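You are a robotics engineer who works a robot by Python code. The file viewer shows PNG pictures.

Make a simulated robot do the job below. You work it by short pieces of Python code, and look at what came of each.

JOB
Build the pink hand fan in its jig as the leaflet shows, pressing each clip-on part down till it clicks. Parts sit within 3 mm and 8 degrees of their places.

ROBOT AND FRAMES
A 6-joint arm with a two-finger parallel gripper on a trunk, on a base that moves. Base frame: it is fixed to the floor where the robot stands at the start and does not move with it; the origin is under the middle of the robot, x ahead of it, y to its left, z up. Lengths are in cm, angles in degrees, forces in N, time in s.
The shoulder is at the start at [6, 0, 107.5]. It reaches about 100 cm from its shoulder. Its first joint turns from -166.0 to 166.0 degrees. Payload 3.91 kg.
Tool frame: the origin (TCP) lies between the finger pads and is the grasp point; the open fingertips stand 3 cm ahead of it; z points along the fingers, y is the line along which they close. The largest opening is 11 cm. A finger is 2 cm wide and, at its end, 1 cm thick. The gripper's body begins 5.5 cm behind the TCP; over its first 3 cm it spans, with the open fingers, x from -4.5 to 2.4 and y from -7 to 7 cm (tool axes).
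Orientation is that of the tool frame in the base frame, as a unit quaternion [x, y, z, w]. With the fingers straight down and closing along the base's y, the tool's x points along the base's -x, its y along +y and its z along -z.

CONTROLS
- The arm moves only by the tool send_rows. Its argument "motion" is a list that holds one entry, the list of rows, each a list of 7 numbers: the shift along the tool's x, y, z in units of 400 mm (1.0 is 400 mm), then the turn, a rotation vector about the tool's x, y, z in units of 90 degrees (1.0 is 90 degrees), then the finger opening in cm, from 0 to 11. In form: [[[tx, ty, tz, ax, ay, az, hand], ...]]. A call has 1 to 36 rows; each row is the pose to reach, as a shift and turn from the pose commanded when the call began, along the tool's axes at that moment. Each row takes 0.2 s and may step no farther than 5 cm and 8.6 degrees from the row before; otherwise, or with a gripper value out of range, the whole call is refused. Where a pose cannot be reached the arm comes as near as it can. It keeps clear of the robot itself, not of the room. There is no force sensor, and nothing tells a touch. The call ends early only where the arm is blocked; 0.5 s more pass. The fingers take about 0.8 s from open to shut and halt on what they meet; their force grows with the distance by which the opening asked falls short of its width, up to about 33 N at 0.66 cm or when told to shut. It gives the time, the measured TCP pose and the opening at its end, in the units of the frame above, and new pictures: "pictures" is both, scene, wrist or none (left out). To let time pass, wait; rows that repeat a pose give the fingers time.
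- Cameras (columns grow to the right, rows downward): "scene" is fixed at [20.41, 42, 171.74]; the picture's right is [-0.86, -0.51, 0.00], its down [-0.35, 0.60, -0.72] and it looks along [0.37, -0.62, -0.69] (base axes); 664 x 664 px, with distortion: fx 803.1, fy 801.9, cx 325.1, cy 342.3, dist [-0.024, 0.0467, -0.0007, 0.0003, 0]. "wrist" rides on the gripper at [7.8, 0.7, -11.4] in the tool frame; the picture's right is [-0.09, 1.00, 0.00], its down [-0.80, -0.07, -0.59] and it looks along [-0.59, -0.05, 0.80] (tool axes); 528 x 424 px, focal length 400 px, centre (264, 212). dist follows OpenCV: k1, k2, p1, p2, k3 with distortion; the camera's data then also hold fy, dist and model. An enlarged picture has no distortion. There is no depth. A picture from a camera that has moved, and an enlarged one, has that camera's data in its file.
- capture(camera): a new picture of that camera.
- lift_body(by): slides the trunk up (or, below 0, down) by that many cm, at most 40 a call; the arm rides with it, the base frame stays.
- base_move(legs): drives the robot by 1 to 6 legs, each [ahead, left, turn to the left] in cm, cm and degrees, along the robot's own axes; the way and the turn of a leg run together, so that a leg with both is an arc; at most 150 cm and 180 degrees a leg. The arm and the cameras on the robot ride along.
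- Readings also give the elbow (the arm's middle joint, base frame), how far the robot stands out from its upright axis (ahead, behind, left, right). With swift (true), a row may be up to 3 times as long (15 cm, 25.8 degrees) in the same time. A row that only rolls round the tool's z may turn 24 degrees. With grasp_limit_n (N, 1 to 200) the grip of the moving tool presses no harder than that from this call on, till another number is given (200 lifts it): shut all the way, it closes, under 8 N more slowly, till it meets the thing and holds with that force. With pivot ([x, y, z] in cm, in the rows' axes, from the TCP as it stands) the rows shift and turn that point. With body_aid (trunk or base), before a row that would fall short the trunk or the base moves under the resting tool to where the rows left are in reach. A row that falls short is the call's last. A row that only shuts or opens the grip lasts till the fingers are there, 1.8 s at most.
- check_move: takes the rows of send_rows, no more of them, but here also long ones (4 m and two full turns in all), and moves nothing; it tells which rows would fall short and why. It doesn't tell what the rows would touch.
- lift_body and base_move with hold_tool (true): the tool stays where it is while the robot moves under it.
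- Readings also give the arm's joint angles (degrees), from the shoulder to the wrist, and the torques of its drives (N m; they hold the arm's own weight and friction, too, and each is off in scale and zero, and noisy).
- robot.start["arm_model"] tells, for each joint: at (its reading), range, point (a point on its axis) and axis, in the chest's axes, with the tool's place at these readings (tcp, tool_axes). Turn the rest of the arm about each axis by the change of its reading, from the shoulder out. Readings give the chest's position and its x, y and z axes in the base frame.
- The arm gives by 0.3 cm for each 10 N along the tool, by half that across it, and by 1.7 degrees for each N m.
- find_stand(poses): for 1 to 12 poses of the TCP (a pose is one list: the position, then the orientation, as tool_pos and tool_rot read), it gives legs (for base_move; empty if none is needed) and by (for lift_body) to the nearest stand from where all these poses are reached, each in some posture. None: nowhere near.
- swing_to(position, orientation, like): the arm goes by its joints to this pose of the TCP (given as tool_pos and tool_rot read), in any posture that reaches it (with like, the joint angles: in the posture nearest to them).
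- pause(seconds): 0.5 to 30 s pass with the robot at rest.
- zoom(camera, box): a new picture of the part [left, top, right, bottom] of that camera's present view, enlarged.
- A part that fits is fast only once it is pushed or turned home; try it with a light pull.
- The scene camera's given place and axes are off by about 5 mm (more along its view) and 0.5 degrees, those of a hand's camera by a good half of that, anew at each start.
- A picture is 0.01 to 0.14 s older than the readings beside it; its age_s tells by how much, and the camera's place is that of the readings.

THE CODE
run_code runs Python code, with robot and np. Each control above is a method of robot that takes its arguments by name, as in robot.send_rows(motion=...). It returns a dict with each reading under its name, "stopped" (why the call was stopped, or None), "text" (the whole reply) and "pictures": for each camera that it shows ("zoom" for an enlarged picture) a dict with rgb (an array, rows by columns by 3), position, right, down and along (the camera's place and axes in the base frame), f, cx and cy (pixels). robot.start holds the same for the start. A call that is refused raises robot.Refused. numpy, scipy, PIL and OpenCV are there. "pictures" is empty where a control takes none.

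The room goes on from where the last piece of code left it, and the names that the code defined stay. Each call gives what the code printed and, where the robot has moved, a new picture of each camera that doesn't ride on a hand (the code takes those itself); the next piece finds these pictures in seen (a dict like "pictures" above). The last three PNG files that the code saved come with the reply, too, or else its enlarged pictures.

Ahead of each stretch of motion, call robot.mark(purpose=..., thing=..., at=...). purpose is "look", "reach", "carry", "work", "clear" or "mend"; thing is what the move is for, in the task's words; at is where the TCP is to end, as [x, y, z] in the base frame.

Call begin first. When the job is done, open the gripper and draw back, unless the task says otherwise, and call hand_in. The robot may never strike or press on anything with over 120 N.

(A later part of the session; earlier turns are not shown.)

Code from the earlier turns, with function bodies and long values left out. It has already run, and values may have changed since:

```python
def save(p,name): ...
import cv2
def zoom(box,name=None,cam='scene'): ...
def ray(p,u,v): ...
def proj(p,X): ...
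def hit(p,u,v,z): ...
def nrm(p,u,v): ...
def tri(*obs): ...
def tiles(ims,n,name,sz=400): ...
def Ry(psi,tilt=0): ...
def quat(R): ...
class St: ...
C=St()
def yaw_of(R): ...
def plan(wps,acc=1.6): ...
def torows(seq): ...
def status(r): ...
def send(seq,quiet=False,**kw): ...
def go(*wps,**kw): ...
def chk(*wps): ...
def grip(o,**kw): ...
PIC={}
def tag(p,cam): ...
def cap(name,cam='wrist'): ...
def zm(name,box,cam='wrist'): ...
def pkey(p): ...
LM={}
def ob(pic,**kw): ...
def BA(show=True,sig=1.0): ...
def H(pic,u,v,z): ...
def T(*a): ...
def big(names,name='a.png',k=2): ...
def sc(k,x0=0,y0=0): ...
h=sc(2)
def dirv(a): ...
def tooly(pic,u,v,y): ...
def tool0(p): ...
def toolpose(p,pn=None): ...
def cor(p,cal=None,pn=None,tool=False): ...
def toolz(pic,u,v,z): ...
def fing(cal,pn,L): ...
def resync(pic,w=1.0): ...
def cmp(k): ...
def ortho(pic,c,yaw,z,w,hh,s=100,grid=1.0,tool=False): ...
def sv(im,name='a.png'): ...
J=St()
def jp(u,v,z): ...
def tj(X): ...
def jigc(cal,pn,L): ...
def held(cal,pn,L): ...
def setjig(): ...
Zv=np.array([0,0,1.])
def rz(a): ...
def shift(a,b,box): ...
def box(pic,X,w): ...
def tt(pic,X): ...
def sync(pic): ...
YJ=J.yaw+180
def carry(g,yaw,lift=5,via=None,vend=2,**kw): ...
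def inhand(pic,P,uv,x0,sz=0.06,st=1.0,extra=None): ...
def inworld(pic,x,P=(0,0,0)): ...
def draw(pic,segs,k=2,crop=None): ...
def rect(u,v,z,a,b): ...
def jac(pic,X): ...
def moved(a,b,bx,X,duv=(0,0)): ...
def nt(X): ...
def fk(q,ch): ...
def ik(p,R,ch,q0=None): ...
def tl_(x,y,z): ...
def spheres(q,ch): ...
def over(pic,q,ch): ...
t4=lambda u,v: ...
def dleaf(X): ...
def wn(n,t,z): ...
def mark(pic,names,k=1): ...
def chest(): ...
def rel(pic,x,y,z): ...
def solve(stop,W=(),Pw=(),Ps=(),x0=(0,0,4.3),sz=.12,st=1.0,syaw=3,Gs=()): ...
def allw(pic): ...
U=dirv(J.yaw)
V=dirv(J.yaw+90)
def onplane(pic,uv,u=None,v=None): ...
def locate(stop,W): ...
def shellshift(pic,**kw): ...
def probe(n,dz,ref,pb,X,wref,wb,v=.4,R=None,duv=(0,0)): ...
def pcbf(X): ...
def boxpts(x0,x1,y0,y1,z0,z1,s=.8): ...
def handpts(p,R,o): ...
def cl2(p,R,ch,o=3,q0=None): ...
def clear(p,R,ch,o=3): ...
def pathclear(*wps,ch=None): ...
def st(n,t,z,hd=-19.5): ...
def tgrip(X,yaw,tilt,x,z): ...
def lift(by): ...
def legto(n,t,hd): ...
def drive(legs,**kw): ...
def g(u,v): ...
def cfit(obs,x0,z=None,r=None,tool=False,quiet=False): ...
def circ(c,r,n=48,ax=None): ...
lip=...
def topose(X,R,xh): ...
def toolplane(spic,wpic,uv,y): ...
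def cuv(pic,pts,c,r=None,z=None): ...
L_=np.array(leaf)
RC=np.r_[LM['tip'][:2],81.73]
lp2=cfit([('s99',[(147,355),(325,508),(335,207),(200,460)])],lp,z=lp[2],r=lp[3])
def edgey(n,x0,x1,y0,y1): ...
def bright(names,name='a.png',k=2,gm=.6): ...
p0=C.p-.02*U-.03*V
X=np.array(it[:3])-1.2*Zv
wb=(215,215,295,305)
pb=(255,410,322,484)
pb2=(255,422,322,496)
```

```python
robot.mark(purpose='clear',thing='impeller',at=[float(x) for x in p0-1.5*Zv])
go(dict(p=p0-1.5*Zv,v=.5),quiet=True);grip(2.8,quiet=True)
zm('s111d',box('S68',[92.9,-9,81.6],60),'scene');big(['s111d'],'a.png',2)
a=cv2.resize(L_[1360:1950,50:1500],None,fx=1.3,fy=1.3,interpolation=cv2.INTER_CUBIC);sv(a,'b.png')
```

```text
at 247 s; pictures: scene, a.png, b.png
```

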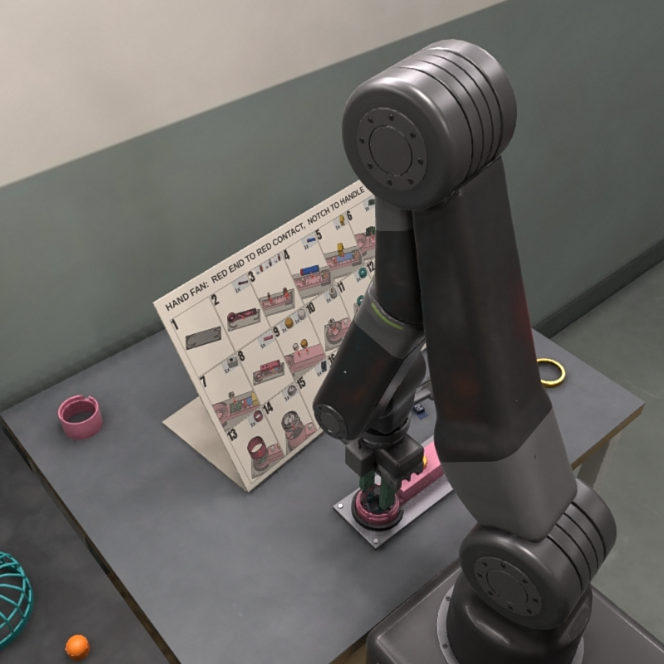

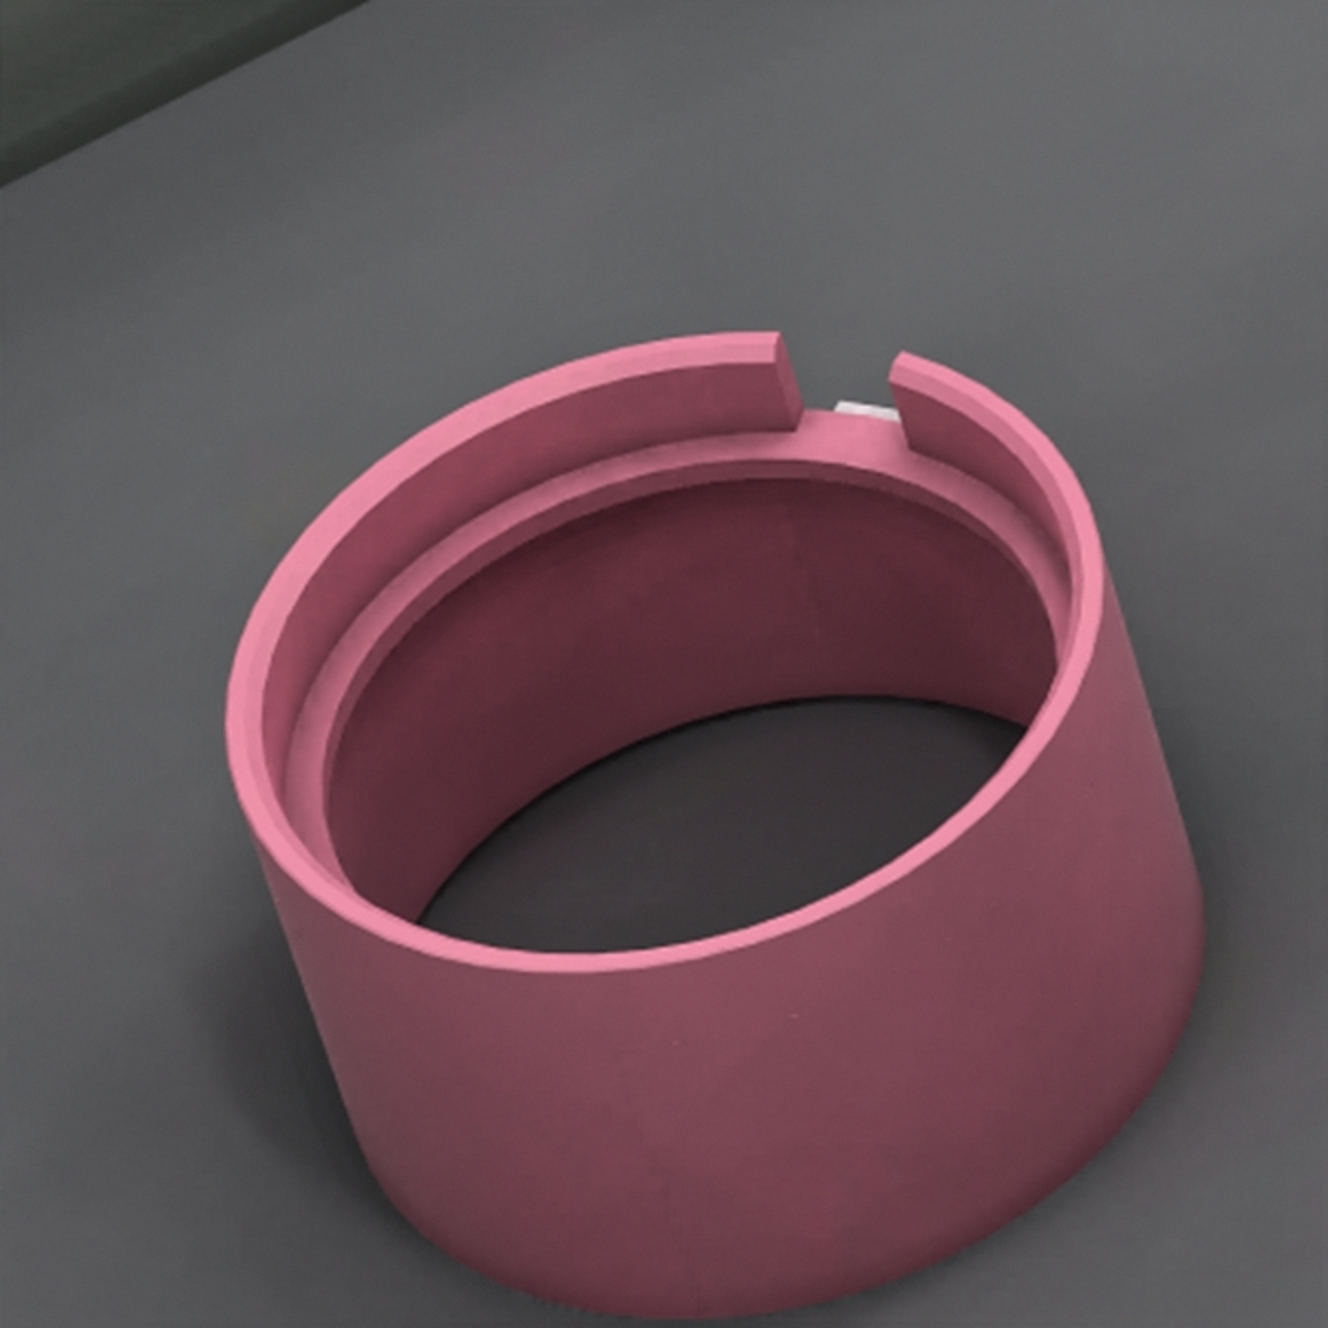

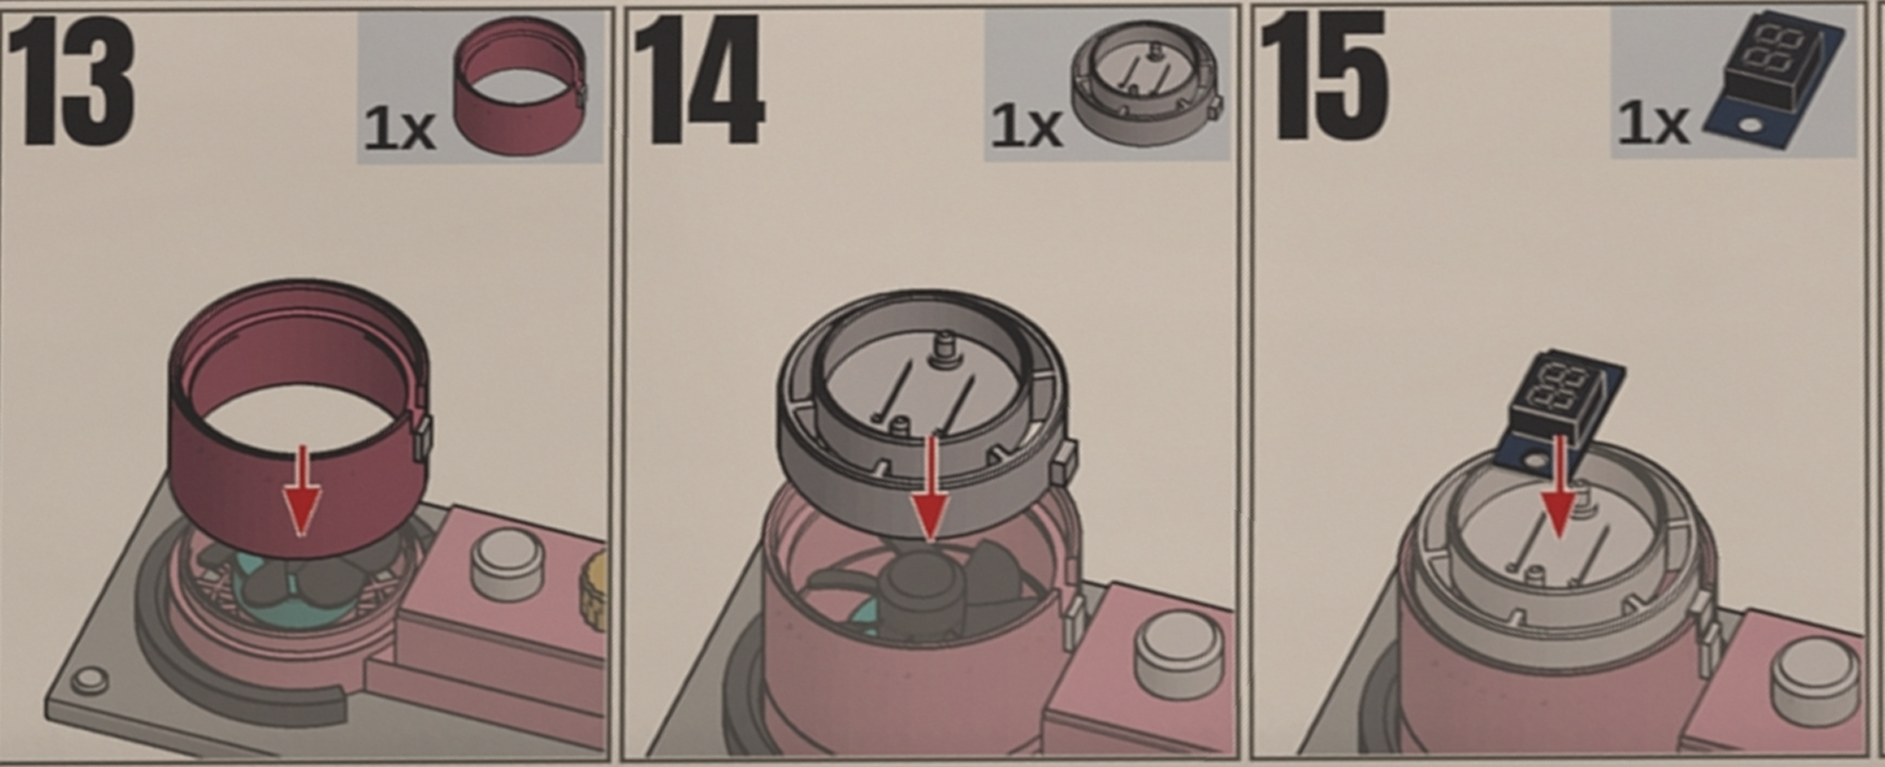

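View /workdir/runs/start0/b.png

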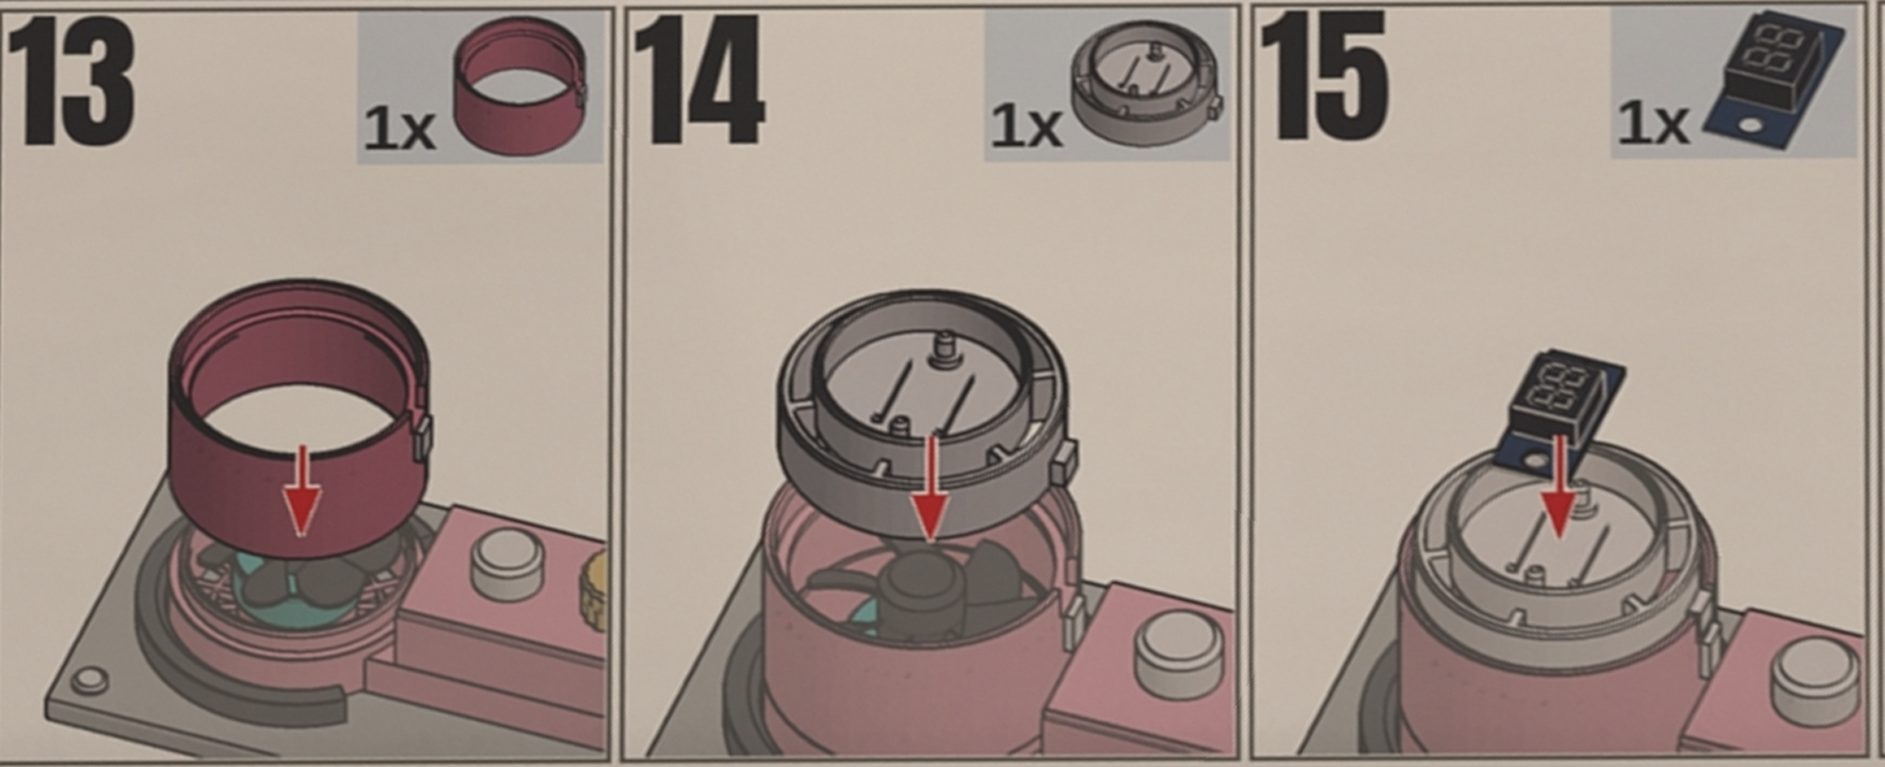

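```python
db=cfit([('s111d',[h(*p) for p in [(700,1320),(500,1282),(380,1180),(950,1262),(1130,1110),(1205,940)]])],[92.9,-9,79.82,2.9],z=79.82)
for z in (83.1,83.3,83.5):
    dt=cfit([('s111d',[h(*p) for p in [(226,720),(300,535),(560,372),(779,332),(902,350),(1103,560),(1000,795),(590,972),(330,912)]])],[92.9,-9,z,2.9],z=z,quiet=True);print(np.round(dt,2),np.round(dt[:2]-db[:2],2))
dt=cfit([('s111d',[h(*p) for p in [(226,720),(300,535),(560,372),(779,332),(902,350),(1103,560),(1000,795),(590,972),(330,912)]]),('w104d',[(147,190),(160,158),(200,130),(260,121),(320,127),(355,143)])],[92.9,-9,83.3,2.9])
a,b=H('s111d',*h(779,332),dt[2]),H('s111d',*h(902,350),dt[2]);m=(a+b)/2-dt[:3];print('notch',np.degrees(np.arctan2(m[1],m[0])),np.linalg.norm(a-b))
for z in (82.5,82.6,82.7,82.8): print(z,np.round(H('s111d',*h(803,408),z)-a,2))
```

```text
circle [91.653 -8.076 79.82   2.865] [-30.17  40.29  79.82] res [-0.0, -0.01, 0.0, 0.03, -0.05, 0.01]
[91.92 -8.26 83.1   2.89] [ 0.27 -0.18]
[91.76 -8.14 83.3   2.89] [ 0.1  -0.07]
[91.6  -8.03 83.5   2.88] [-0.06  0.05]
circle [91.485 -7.954 83.621  2.88 ] [-30.23  40.09  83.62] res [-0.0, 0.02, -0.05, 0.01, 0.02, 0.01, -0.03, -0.02, 0.01, -0.03, -0.0, 0.01, -0.01, 0.07, 0.0]
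notch -71.45320711799893 0.8981091247727031
82.5 [ 0.28 -0.21 -1.12]
82.6 [ 0.2  -0.15 -1.02]
82.7 [ 0.12 -0.1  -0.92]
82.8 [ 0.04 -0.04 -0.82]
at 247 s; pictures: none, as the robot has not moved
```

```python
DC=np.array([91.6,-8.03,83.55]);gd=DC+1.5*Zv;yd=108.5
wps=[dict(p=C.p+3*Zv,r=2),dict(p=wn(60,21,91.5),yaw=65,r=10,o=5),dict(p=wn(78,28,91),yaw=80,r=8,o=7.3),dict(p=gd+3.5*Zv,yaw=yd)]
pathclear(*wps);chk(*wps);print(clear(gd,Ry(yd),chest(),7.4))
```

```text
rows 17 ikerr 0.00 arm 8.9@9 hand 2.7@11 wall 3.3 qmin [ -35.   24.   48.   -0.   20. -105.] qmax [-10.  63. 132.  -0.  68. -51.]
every row is in reach
err 0.0 j3 49 j5 65 j6 -105 arm 8.3 hand 12.2 wall 3.3
at 247 s; pictures: scene
```

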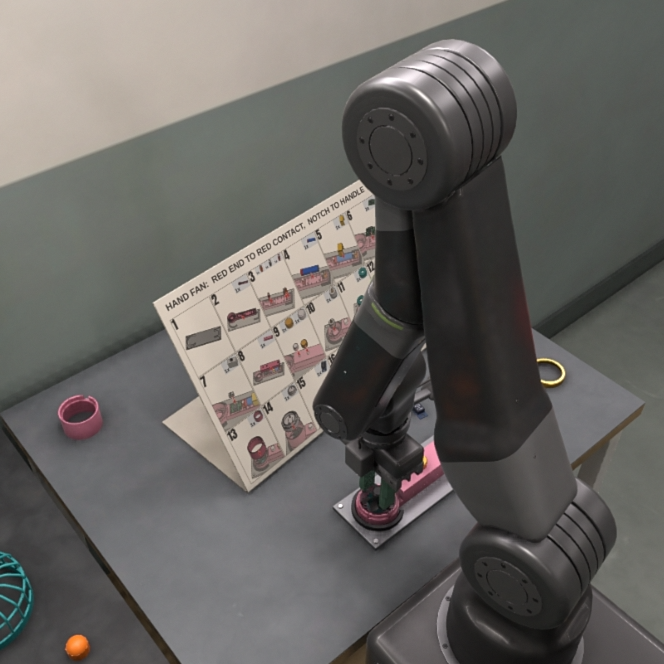

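```python
robot.mark(purpose='reach',thing='duct',at=[float(x) for x in gd])
go(*wps)
cap('w112');zm('w112a',box('w112',DC-1.2*Zv,240));zm('s112',box('S68',RC+2*Zv,72),'scene')
big(['w112a'],'a.png',2);big(['w112','s112'],'b.png',1)
```

```text
t 250.9 pos [91.72, -7.94, 88.6] err [0.12 0.09 0.05] yaw 108.23 roterr [ 0.25 -0.04 -0.27] open 7.33 stop None 
  j [-23.1, 62.9, 0.0, 49.0, 0.3, 67.9, -104.8] tq [0.51, -20.33, 0.48, -5.87, -0.81, -0.04, 0.08] trunk [18.18, -3.72, 103.5]
at 251 s; pictures: scene, a.png, b.png
```

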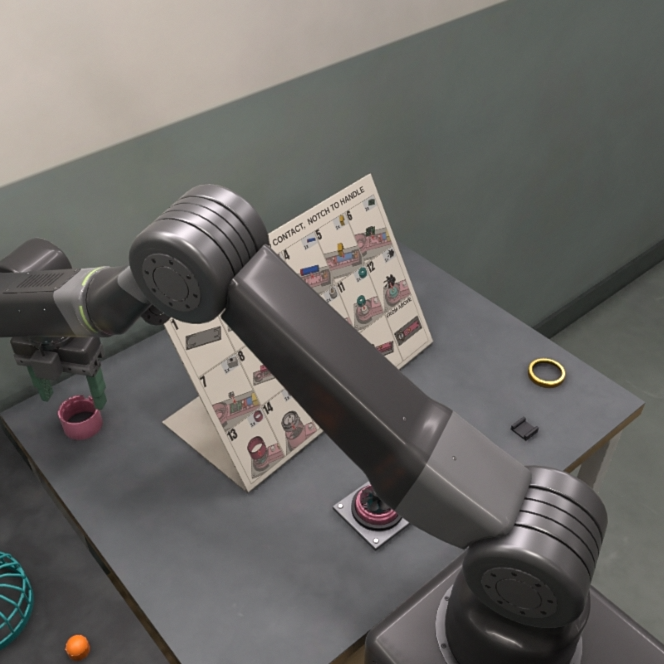

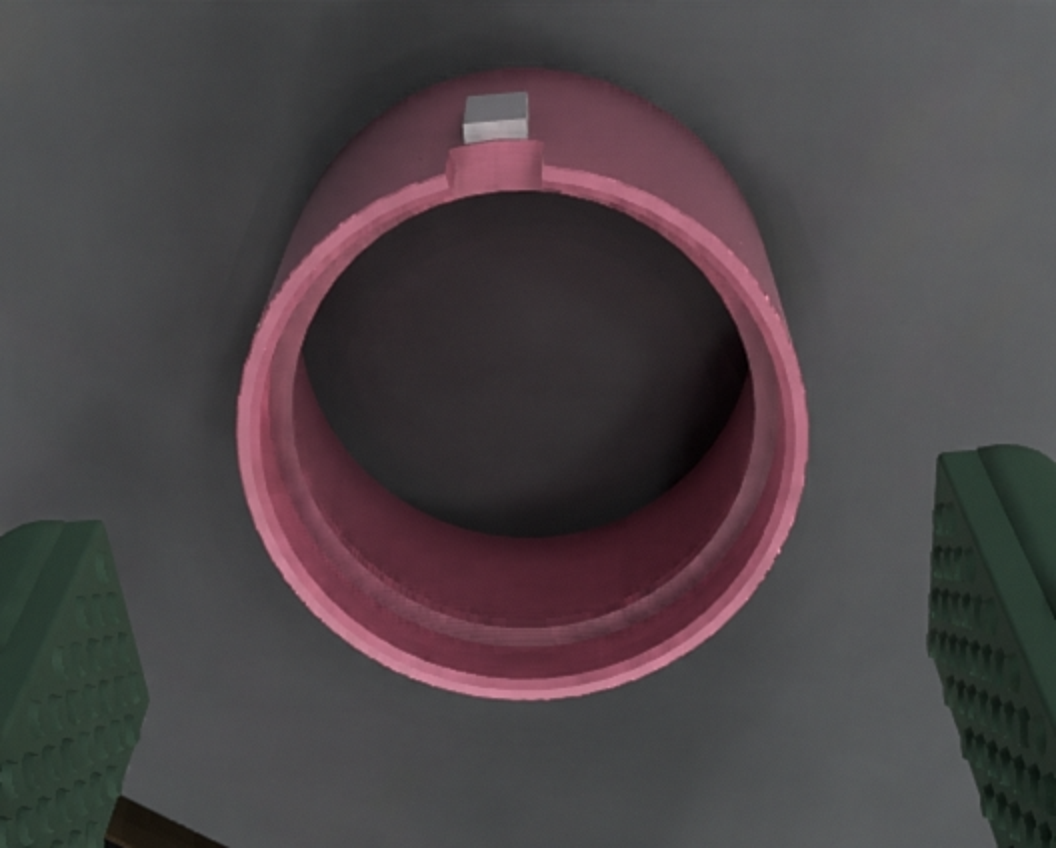

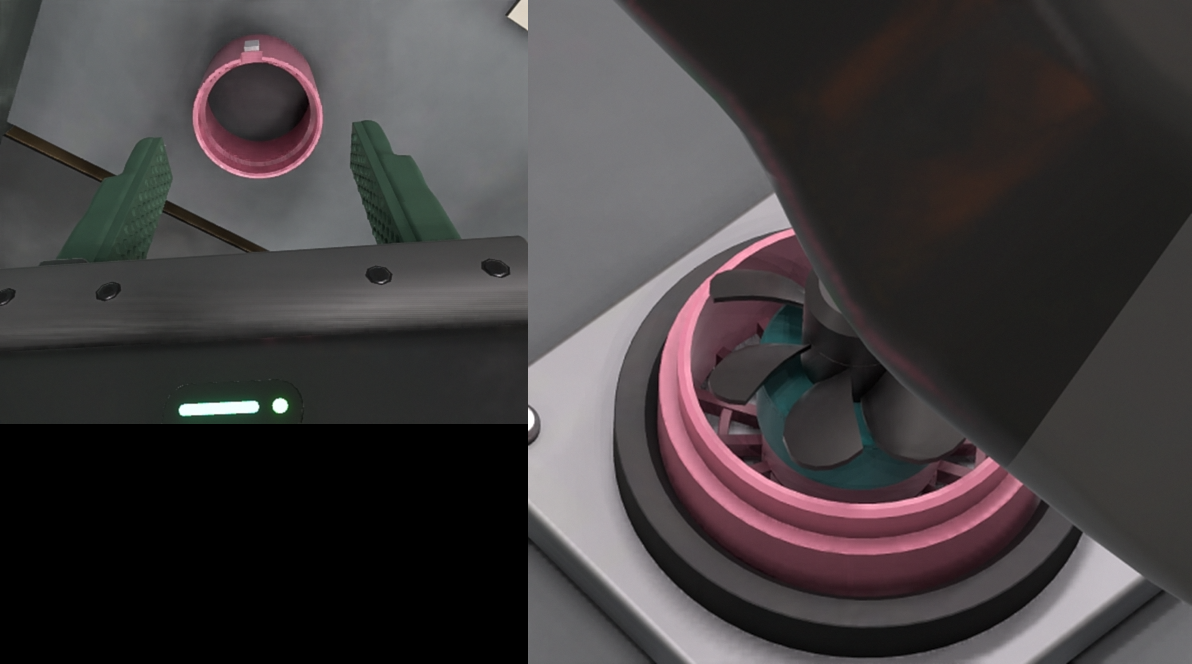

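```python
dtool=cfit([('w112a',[h(*p) for p in [(237,425),(808,430),(525,700),(340,226),(700,225),(300,598),(745,595),(446,175),(545,166)]])],[0,0,5,2.88],r=2.88,tool=True)
a,b=toolz('w112a',*h(446,175),dtool[2]),toolz('w112a',*h(545,166),dtool[2]);m=(a+b)/2-dtool[:3];na=np.degrees(np.arctan2(m[1],m[0]));print('notch in tool',na)
print(tt('w112',DC))
tp,tR=toolpose('w112');d=tR@(dtool[:3]-np.array([0,0,1.5]))
go(dict(p=C.p+d+2*Zv,r=1,v=2),dict(p=C.p+d,v=1.5),quiet=True)
grip(4.9)
cap('w113');zm('w113a',box('w113',DC-1*Zv,280));zm('s113',box('S68',DC-Zv,80),'scene')
big(['w113a','s113'],'a.png',1)
```

```text
circle [ 0.176 -0.031  5.304  2.88 ]  res [0.0, 0.02, 0.01, -0.01, 0.01, 0.0, -0.04, -0.01, 0.0]
notch in tool 0.4982559329550677
[0.111 0.065 5.033]
t 252.8 pos [91.9, -8.1, 84.94] err [0.21 0.07 0.19] yaw 108.23 roterr [ 0.16  0.03 -0.27] open 5.72 stop None 
  j [-22.9, 66.2, 0.0, 48.8, 0.2, 64.9, -105.1] tq [0.81, -20.81, 0.58, -5.66, -0.75, 0.03, 0.0] trunk [18.19, -3.72, 103.5]
at 253 s; pictures: scene, a.png
```

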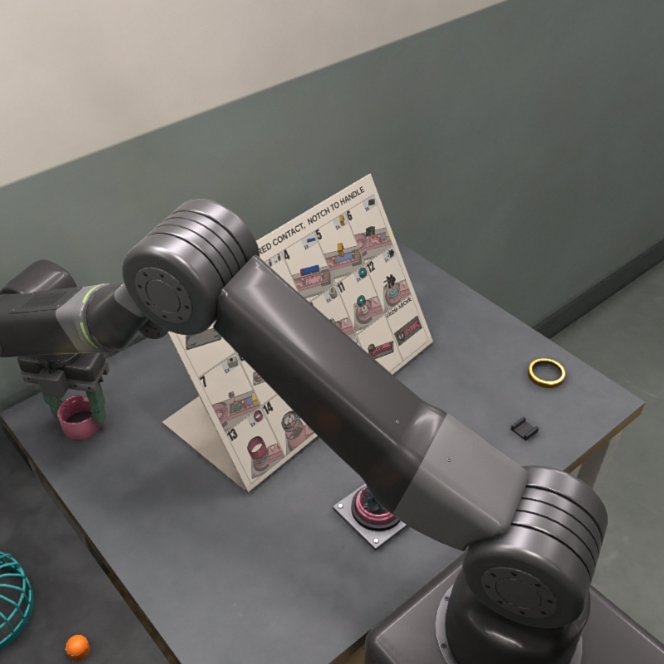

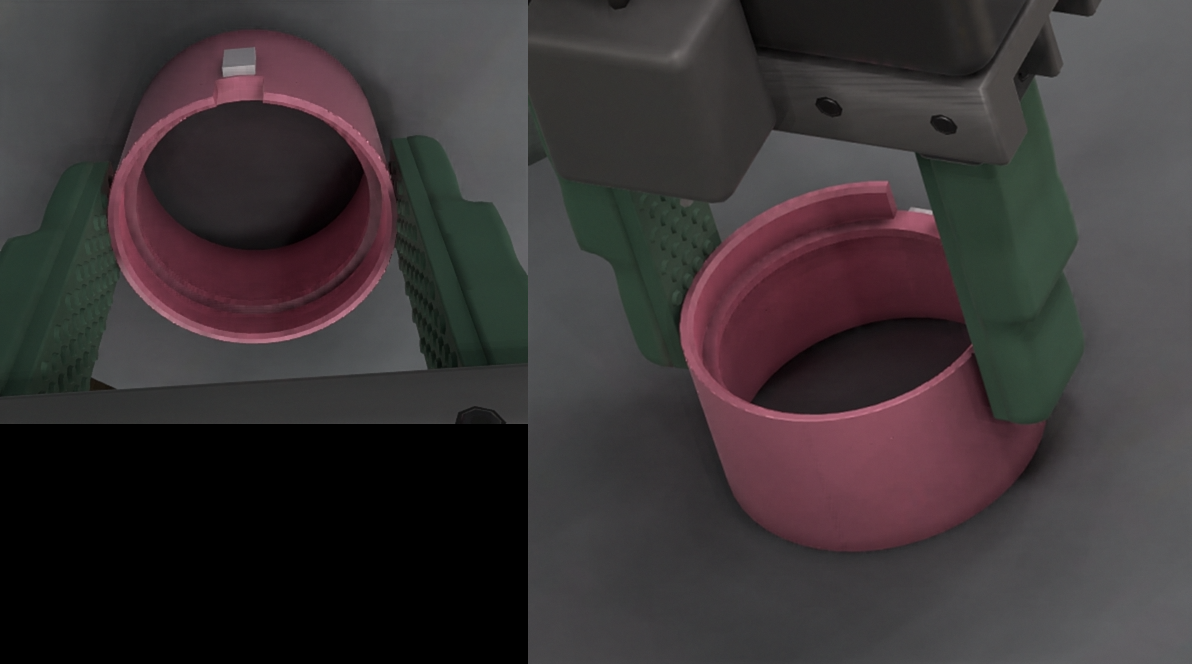

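```python
dh_=cfit([('w113a',[(109,212),(396,208),(252,343),(160,119),(340,118),(140,294),(365,290),(216,97),(263,92)])],[0,0,1.5,2.88],r=2.88,tool=True)
HD=3.65
pk=topose([*LM['tip'][:2],84.25+HD],Ry(YJ),[dh_[0],dh_[1],1.4]);print(tj(pk))
robot.mark(purpose='carry',thing='duct',at=[float(x) for x in pk-2*Zv])
wps=[dict(p=C.p+4.5*Zv,r=3),dict(p=wn(78,28.5,91.5),yaw=80,r=8),dict(p=wn(60,21,92),yaw=65,r=10),dict(p=[*pk[:2],92],yaw=YJ,r=1.8),dict(p=pk,v=2)]
pathclear(*wps);go(*wps)
cap('w114');bw=box('w114',RC+3.5*Zv,280);bs=box('S68',RC+3*Zv,84);zm('w114a',bw);zm('s114',bs,'scene')
big(['w114a','s114'],'a.png',2)
```

```text
circle [-0.197 -0.01   1.657  2.88 ]  res [-0.02, 0.01, 0.04, 0.02, 0.01, -0.0, -0.08, -0.02, 0.01]
[-6.63e+00  3.00e-02  8.93e+01]
rows 18 ikerr 0.00 arm 8.4@0 hand 3.1@6 wall 3.2 qmin [ -35.   19.   49.   -0.   24. -105.] qmax [ -9.  66. 131.  -0.  67. -51.]
t 256.9 pos [45.8, -16.36, 89.61] err [0.05 0.   0.31] yaw 69.80 roterr [0.03 0.16 0.02] open 5.72 stop None 
  j [-9.2, 24.1, 0.0, 130.8, 0.0, 25.3, -80.2] tq [-0.22, -7.16, -0.05, -0.89, -0.27, 0.02, -0.01] trunk [18.15, -3.6, 103.43]
at 257 s; pictures: scene
```

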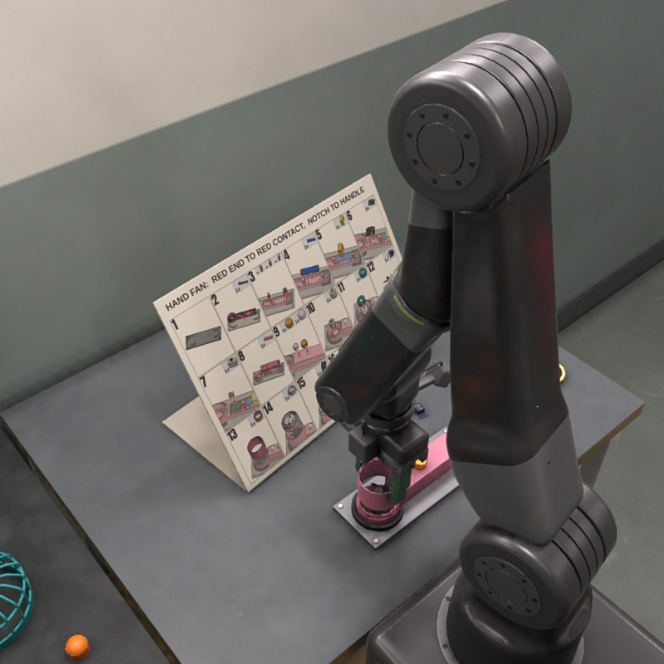

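View /workdir/runs/start0/a.png

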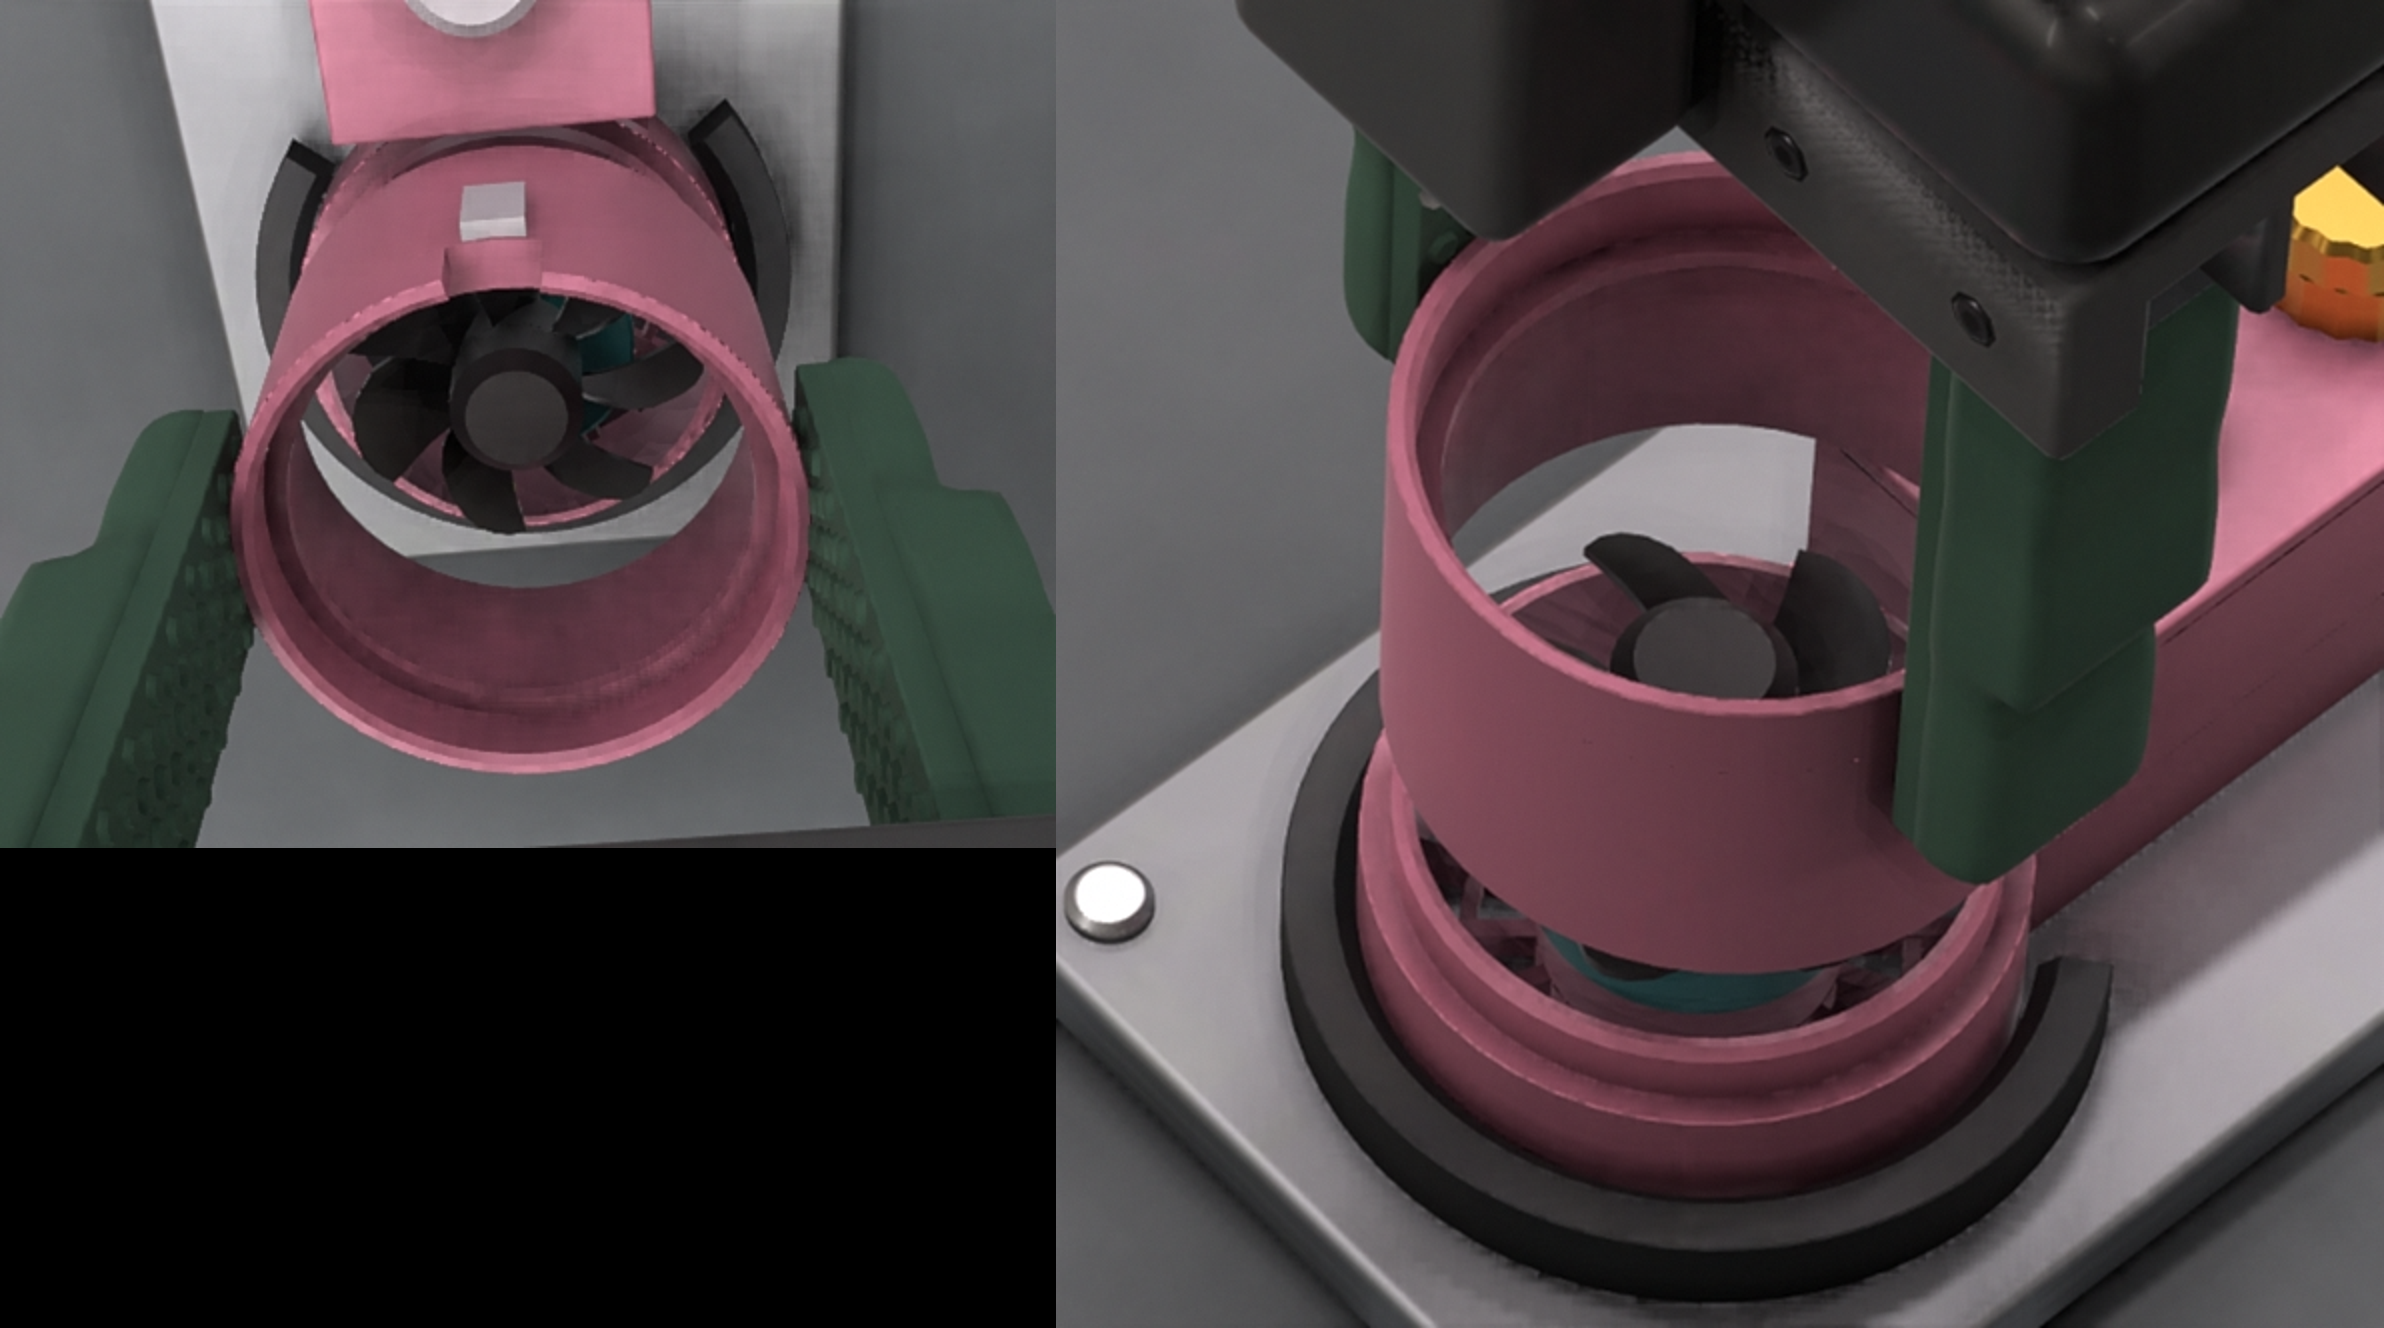

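```python
from scipy.ndimage import map_coordinates,gaussian_filter
def snap(pic,x,arcs,w=4,step=6,tool=False):
    """edge points near the projected circle; arcs in degrees of picture angle (0 right, 90 down)"""
    c=cor(pic,tool=tool);im=gaussian_filter(PIC[pic]['rgb'].astype(float),(.7,.7,0));P=proj(c,circ(x,x[3],360)[:-1]);cc=P.mean(0);ang=np.degrees(np.arctan2(*(P-cc).T[::-1]))%360;out=[]
    for a0,a1 in arcs:
        for a in np.arange(a0,a1+.1,step):
            i=np.argmin(abs((ang-a+180)%360-180));t=P[(i+1)%360]-P[i-1];t/=np.linalg.norm(t);n=np.array([t[1],-t[0]]);s=np.arange(-w,w+.01,.2)
            pr=np.mean([[map_coordinates(im[...,k],(P[i]+j*t+s[:,None]*n).T[::-1],order=1) for k in range(3)] for j in (-2,-1,0,1,2)],0)
            gr=np.linalg.norm(np.gradient(pr,axis=1),axis=0);gr=gaussian_filter(gr,2);k=gr.argmax()
            if 1<k<len(s)-2: out.append(P[i]+s[k]*n)
    return out
def sfit(obs,x,w=4,z=None,r=None,tool=False):
    for it_,ww in enumerate((w,max(2,w*.6))):
        pts=[(p,snap(p,x,arcs,ww,tool=tool)) for p,arcs in obs];x=cfit(pts,x,z=z,r=r,tool=tool,quiet=True)
    res=np.concatenate([np.linalg.norm(np.array([hit(cor(p,tool=tool),a,b,x[2]) for a,b in uv])[:,:2]-x[:2],axis=1)-x[3] for p,uv in pts])
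    print('circle',np.round(x,3),'' if tool else tj(x[:3]),'n',len(res),'mad %.3f'%np.median(abs(res)));return x
LM['kF']=H('w94a',71,55,80.62);LM['kN']=H('w94a',430,19,80.62)
locate('w114',[('w114a','kF',h(294,141)),('w114a','kN',h(725,99))])
lq=sfit([('s114',[(20,170)])],np.r_[lp2[:2],lip[2],lip[3]],z=lip[2],r=lip[3])
sq=sfit([('s114',[(5,180)])],np.r_[lp2[:2],82.27,2.89],z=82.27,r=2.89)
print('hub',tj(T('w114a',h(517,416),'s114',g(1704,658))[0]),'cover',tj(H('w114a',*h(334,144),83.82)),tj(H('w114a',*h(654,116),83.82)))
dt=cfit([('w114a',[h(*p) for p in [(231,515),(809,510),(520,774),(444,283),(542,274),(300,684),(745,680)]]),('s114',[g(*p) for p in [(1388,420),(1745,715),(1530,650),(1700,152),(1440,278)]])],[*RC[:2],88,2.88])
dt=sfit([('w114a',[(30,150),(205,245),(290,335)]),('s114',[(70,200)])],dt,w=2.5)
db=cfit([('w114a',[h(*p) for p in [(520,144),(430,160),(620,162)]]),('s114',[g(*p) for p in [(1735,972),(1540,928),(1420,822),(1900,940)]])],[*RC[:2],84.3,2.88],r=dt[3])
db=sfit([('w114a',[(235,305)]),('s114',[(55,160)])],db,w=2.5,r=dt[3])
a,b=H('w114a',*h(444,283),dt[2]),H('w114a',*h(542,274),dt[2]);m=(a+b)/2-dt[:3];print('notch',np.degrees(np.arctan2(m[1],m[0]))-J.yaw,tt('w114',dt[:3]))
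```

```text
pose corr [-0.01 -0.02 -0.02 -0.01  0.01 -0.  ] res [0.2, -0.2, -0.2, 0.0]
circle [ 45.838 -16.211  82.848   2.452] [-6.800e+00  6.000e-02  8.285e+01] n 26 mad 0.002
circle [ 45.822 -16.177  82.27    2.89 ] [-6.820e+00  3.000e-02  8.227e+01] n 30 mad 0.003
hub [-6.810e+00  7.000e-02  8.479e+01] cover [-3.81  1.81 83.82] [-3.82 -1.74 83.82]
circle [ 45.748 -16.246  87.999   2.864] [-6.73e+00 -2.00e-02  8.80e+01] res [-0.0, 0.01, -0.0, -0.01, 0.0, -0.01, -0.01, 0.02, 0.01, -0.01, 0.01, -0.0]
circle [ 45.749 -16.254  87.981   2.874] [-6.720e+00 -1.000e-02  8.798e+01] n 56 mad 0.006
circle [ 45.769 -16.284  84.315   2.874] [-6.700e+00  2.000e-02  8.431e+01] res [-0.0, -0.01, 0.03, -0.04, 0.01, 0.02, 0.01]
circle [ 45.745 -16.273  84.376   2.874] [-6.710e+00 -1.000e-02  8.438e+01] n 30 mad 0.004
notch -0.7429671121360428 [-0.143 -0.009  1.538]
at 257 s; pictures: none, as the robot has not moved
```

```python
p0=C.p-.10*U+.06*V;X=np.array(dt[:3]);wb=(205,85,285,150)
robot.mark(purpose='work',thing='duct',at=[float(x) for x in p0-2.1*Zv])
go(dict(p=p0-.35*Zv,yaw=YJ+.6,v=.6,r=.15),dict(p=p0-1.85*Zv,v=.45),quiet=True)
zm('s115',bs,'scene');zm('w115',bw);r=C.last
print(shift('w114a','w115',wb),r['tool_pos'],r['joint torques'])
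d2=sfit([('s115',[(70,200)])],dt+np.r_[-.1*U+.06*V-1.85*Zv,0],w=6,r=dt[3],z=dt[2]-1.85)
sq=sfit([('s115',[(25,160)])],sq,z=82.27,r=2.89)
big(['w115','s115'],'a.png',1)
```

```text
[0.   0.55 0.85] [45.98, -16.31, 87.48] [0.64, -7.32, 0.68, -0.61, -0.42, -0.05, 0.03]
circle [ 45.9   -16.286  86.131   2.874] [-6.75  0.14 86.13] n 19 mad 0.013
circle [ 45.841 -16.22   82.27    2.89 ] [-6.790e+00  6.000e-02  8.227e+01] n 22 mad 0.004
at 259 s; pictures: scene, a.png
```

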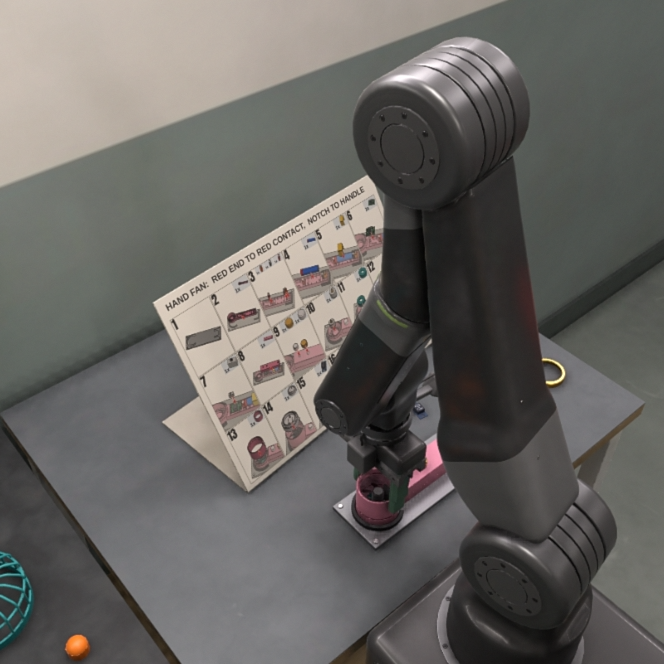

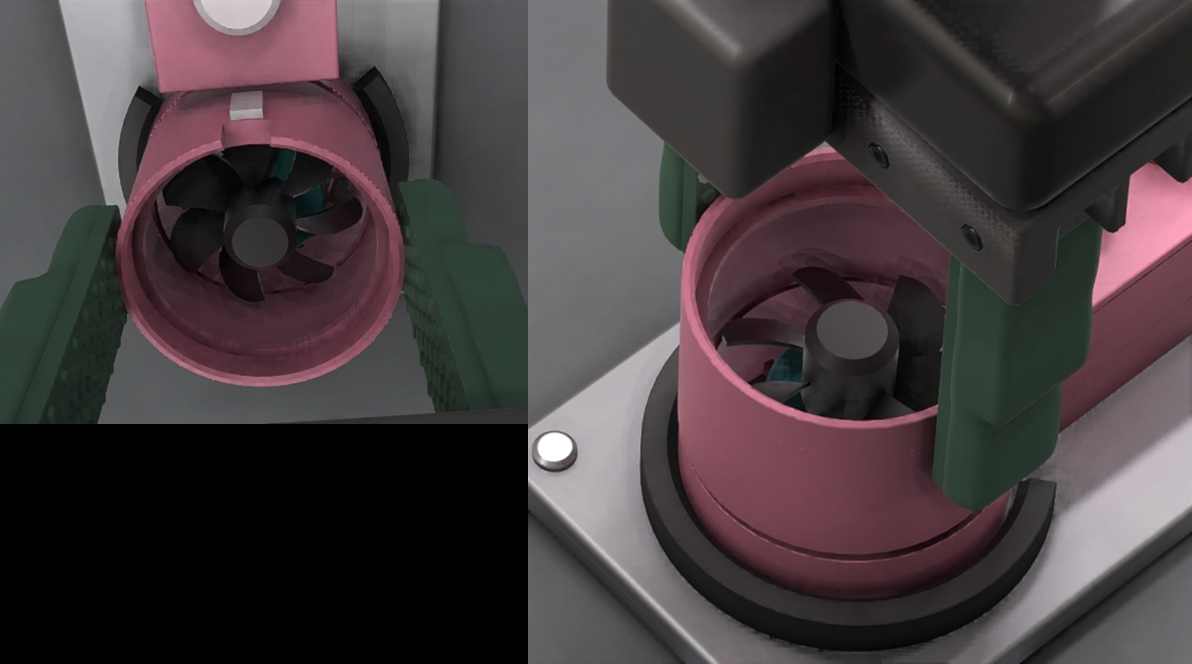

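```python
X=np.array(d2[:3]);pb=(150,300,300,430)
probe('116',-2.85,'s115',pb,X,'w115',wb)
zm('s116z',box('S68',RC+.3*Zv-2*U,40),'scene')
big(['w116','s116','s116z'],'a.png',1)
```

```text
cmd -2.85 dz -0.19 side -0.04 q 0.93 in hand [0.16 0.39 0.89] z 87.41 tq -3.17 -0.26 None
at 260 s; pictures: scene, a.png
```

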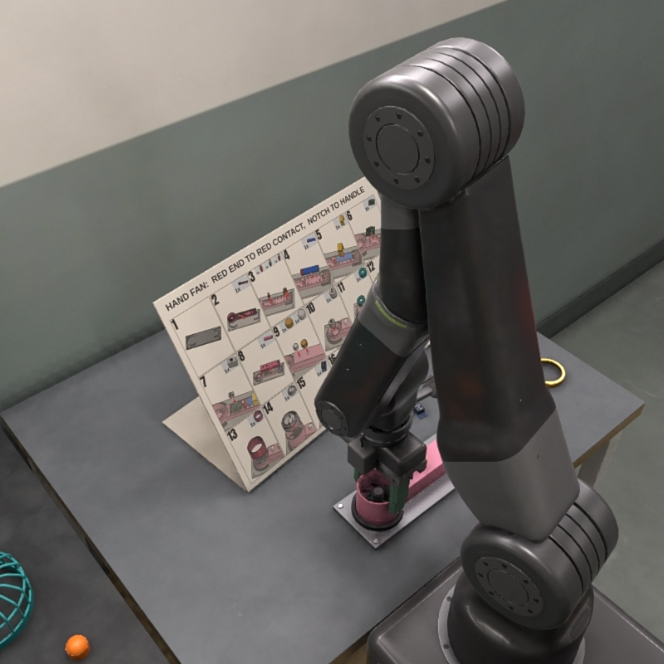

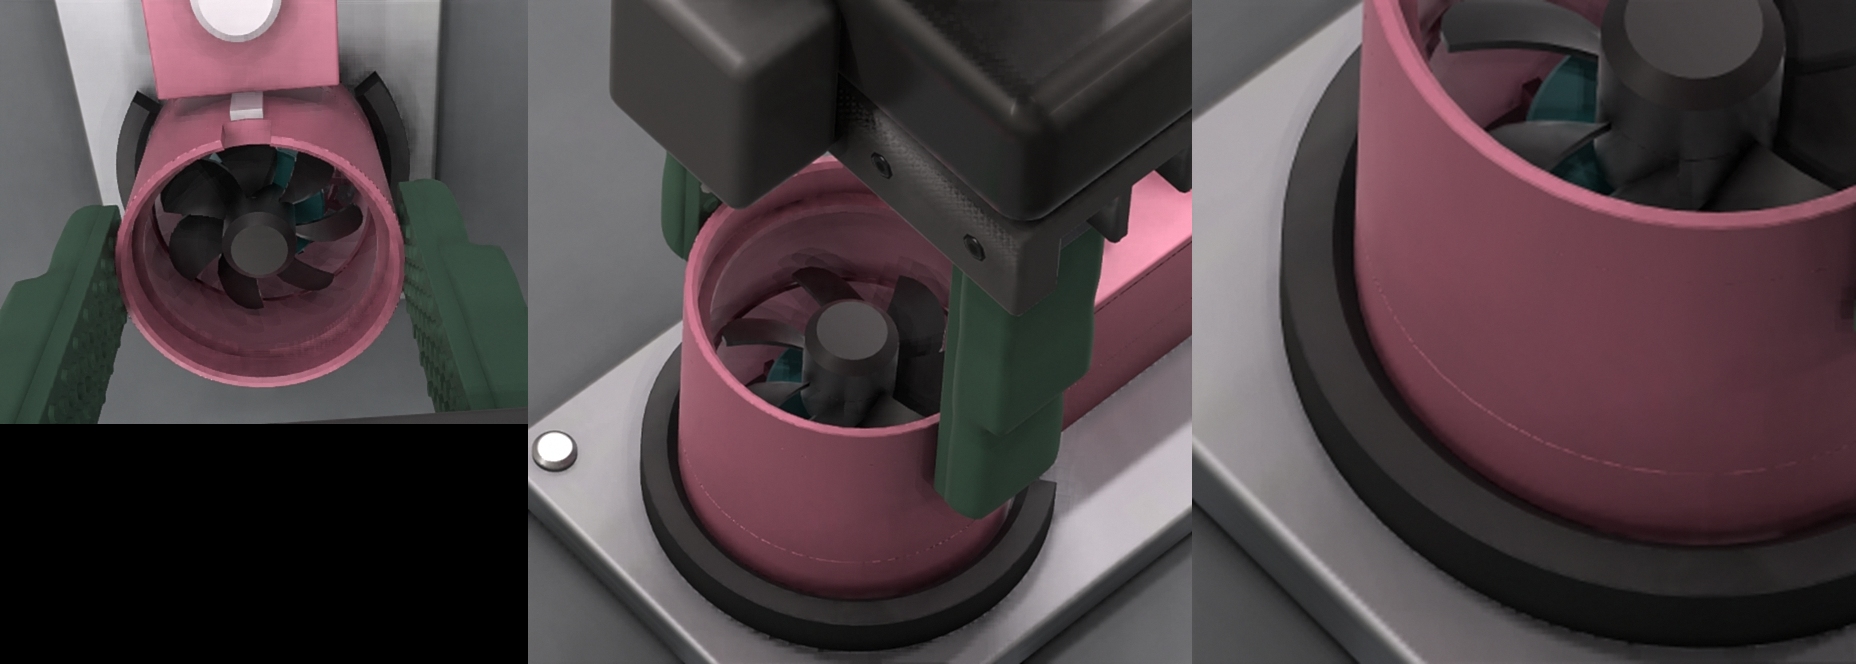

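```python
probe('117',-1.72,'s116',pb,X,'w116',wb)
print('impeller',moved('s116','s117',(280,295,370,375),LM['tip']+Zv))
big(['w117','s117'],'a.png',1)
```

```text
cmd -1.72 dz 0.28 side 0.01 q 0.98 in hand [0.03 0.11 1.  ] z 87.64 tq -8.95 -1.93 None
impeller dz 0.29 side 0.02 q 0.99
at 261 s; pictures: scene, a.png
```

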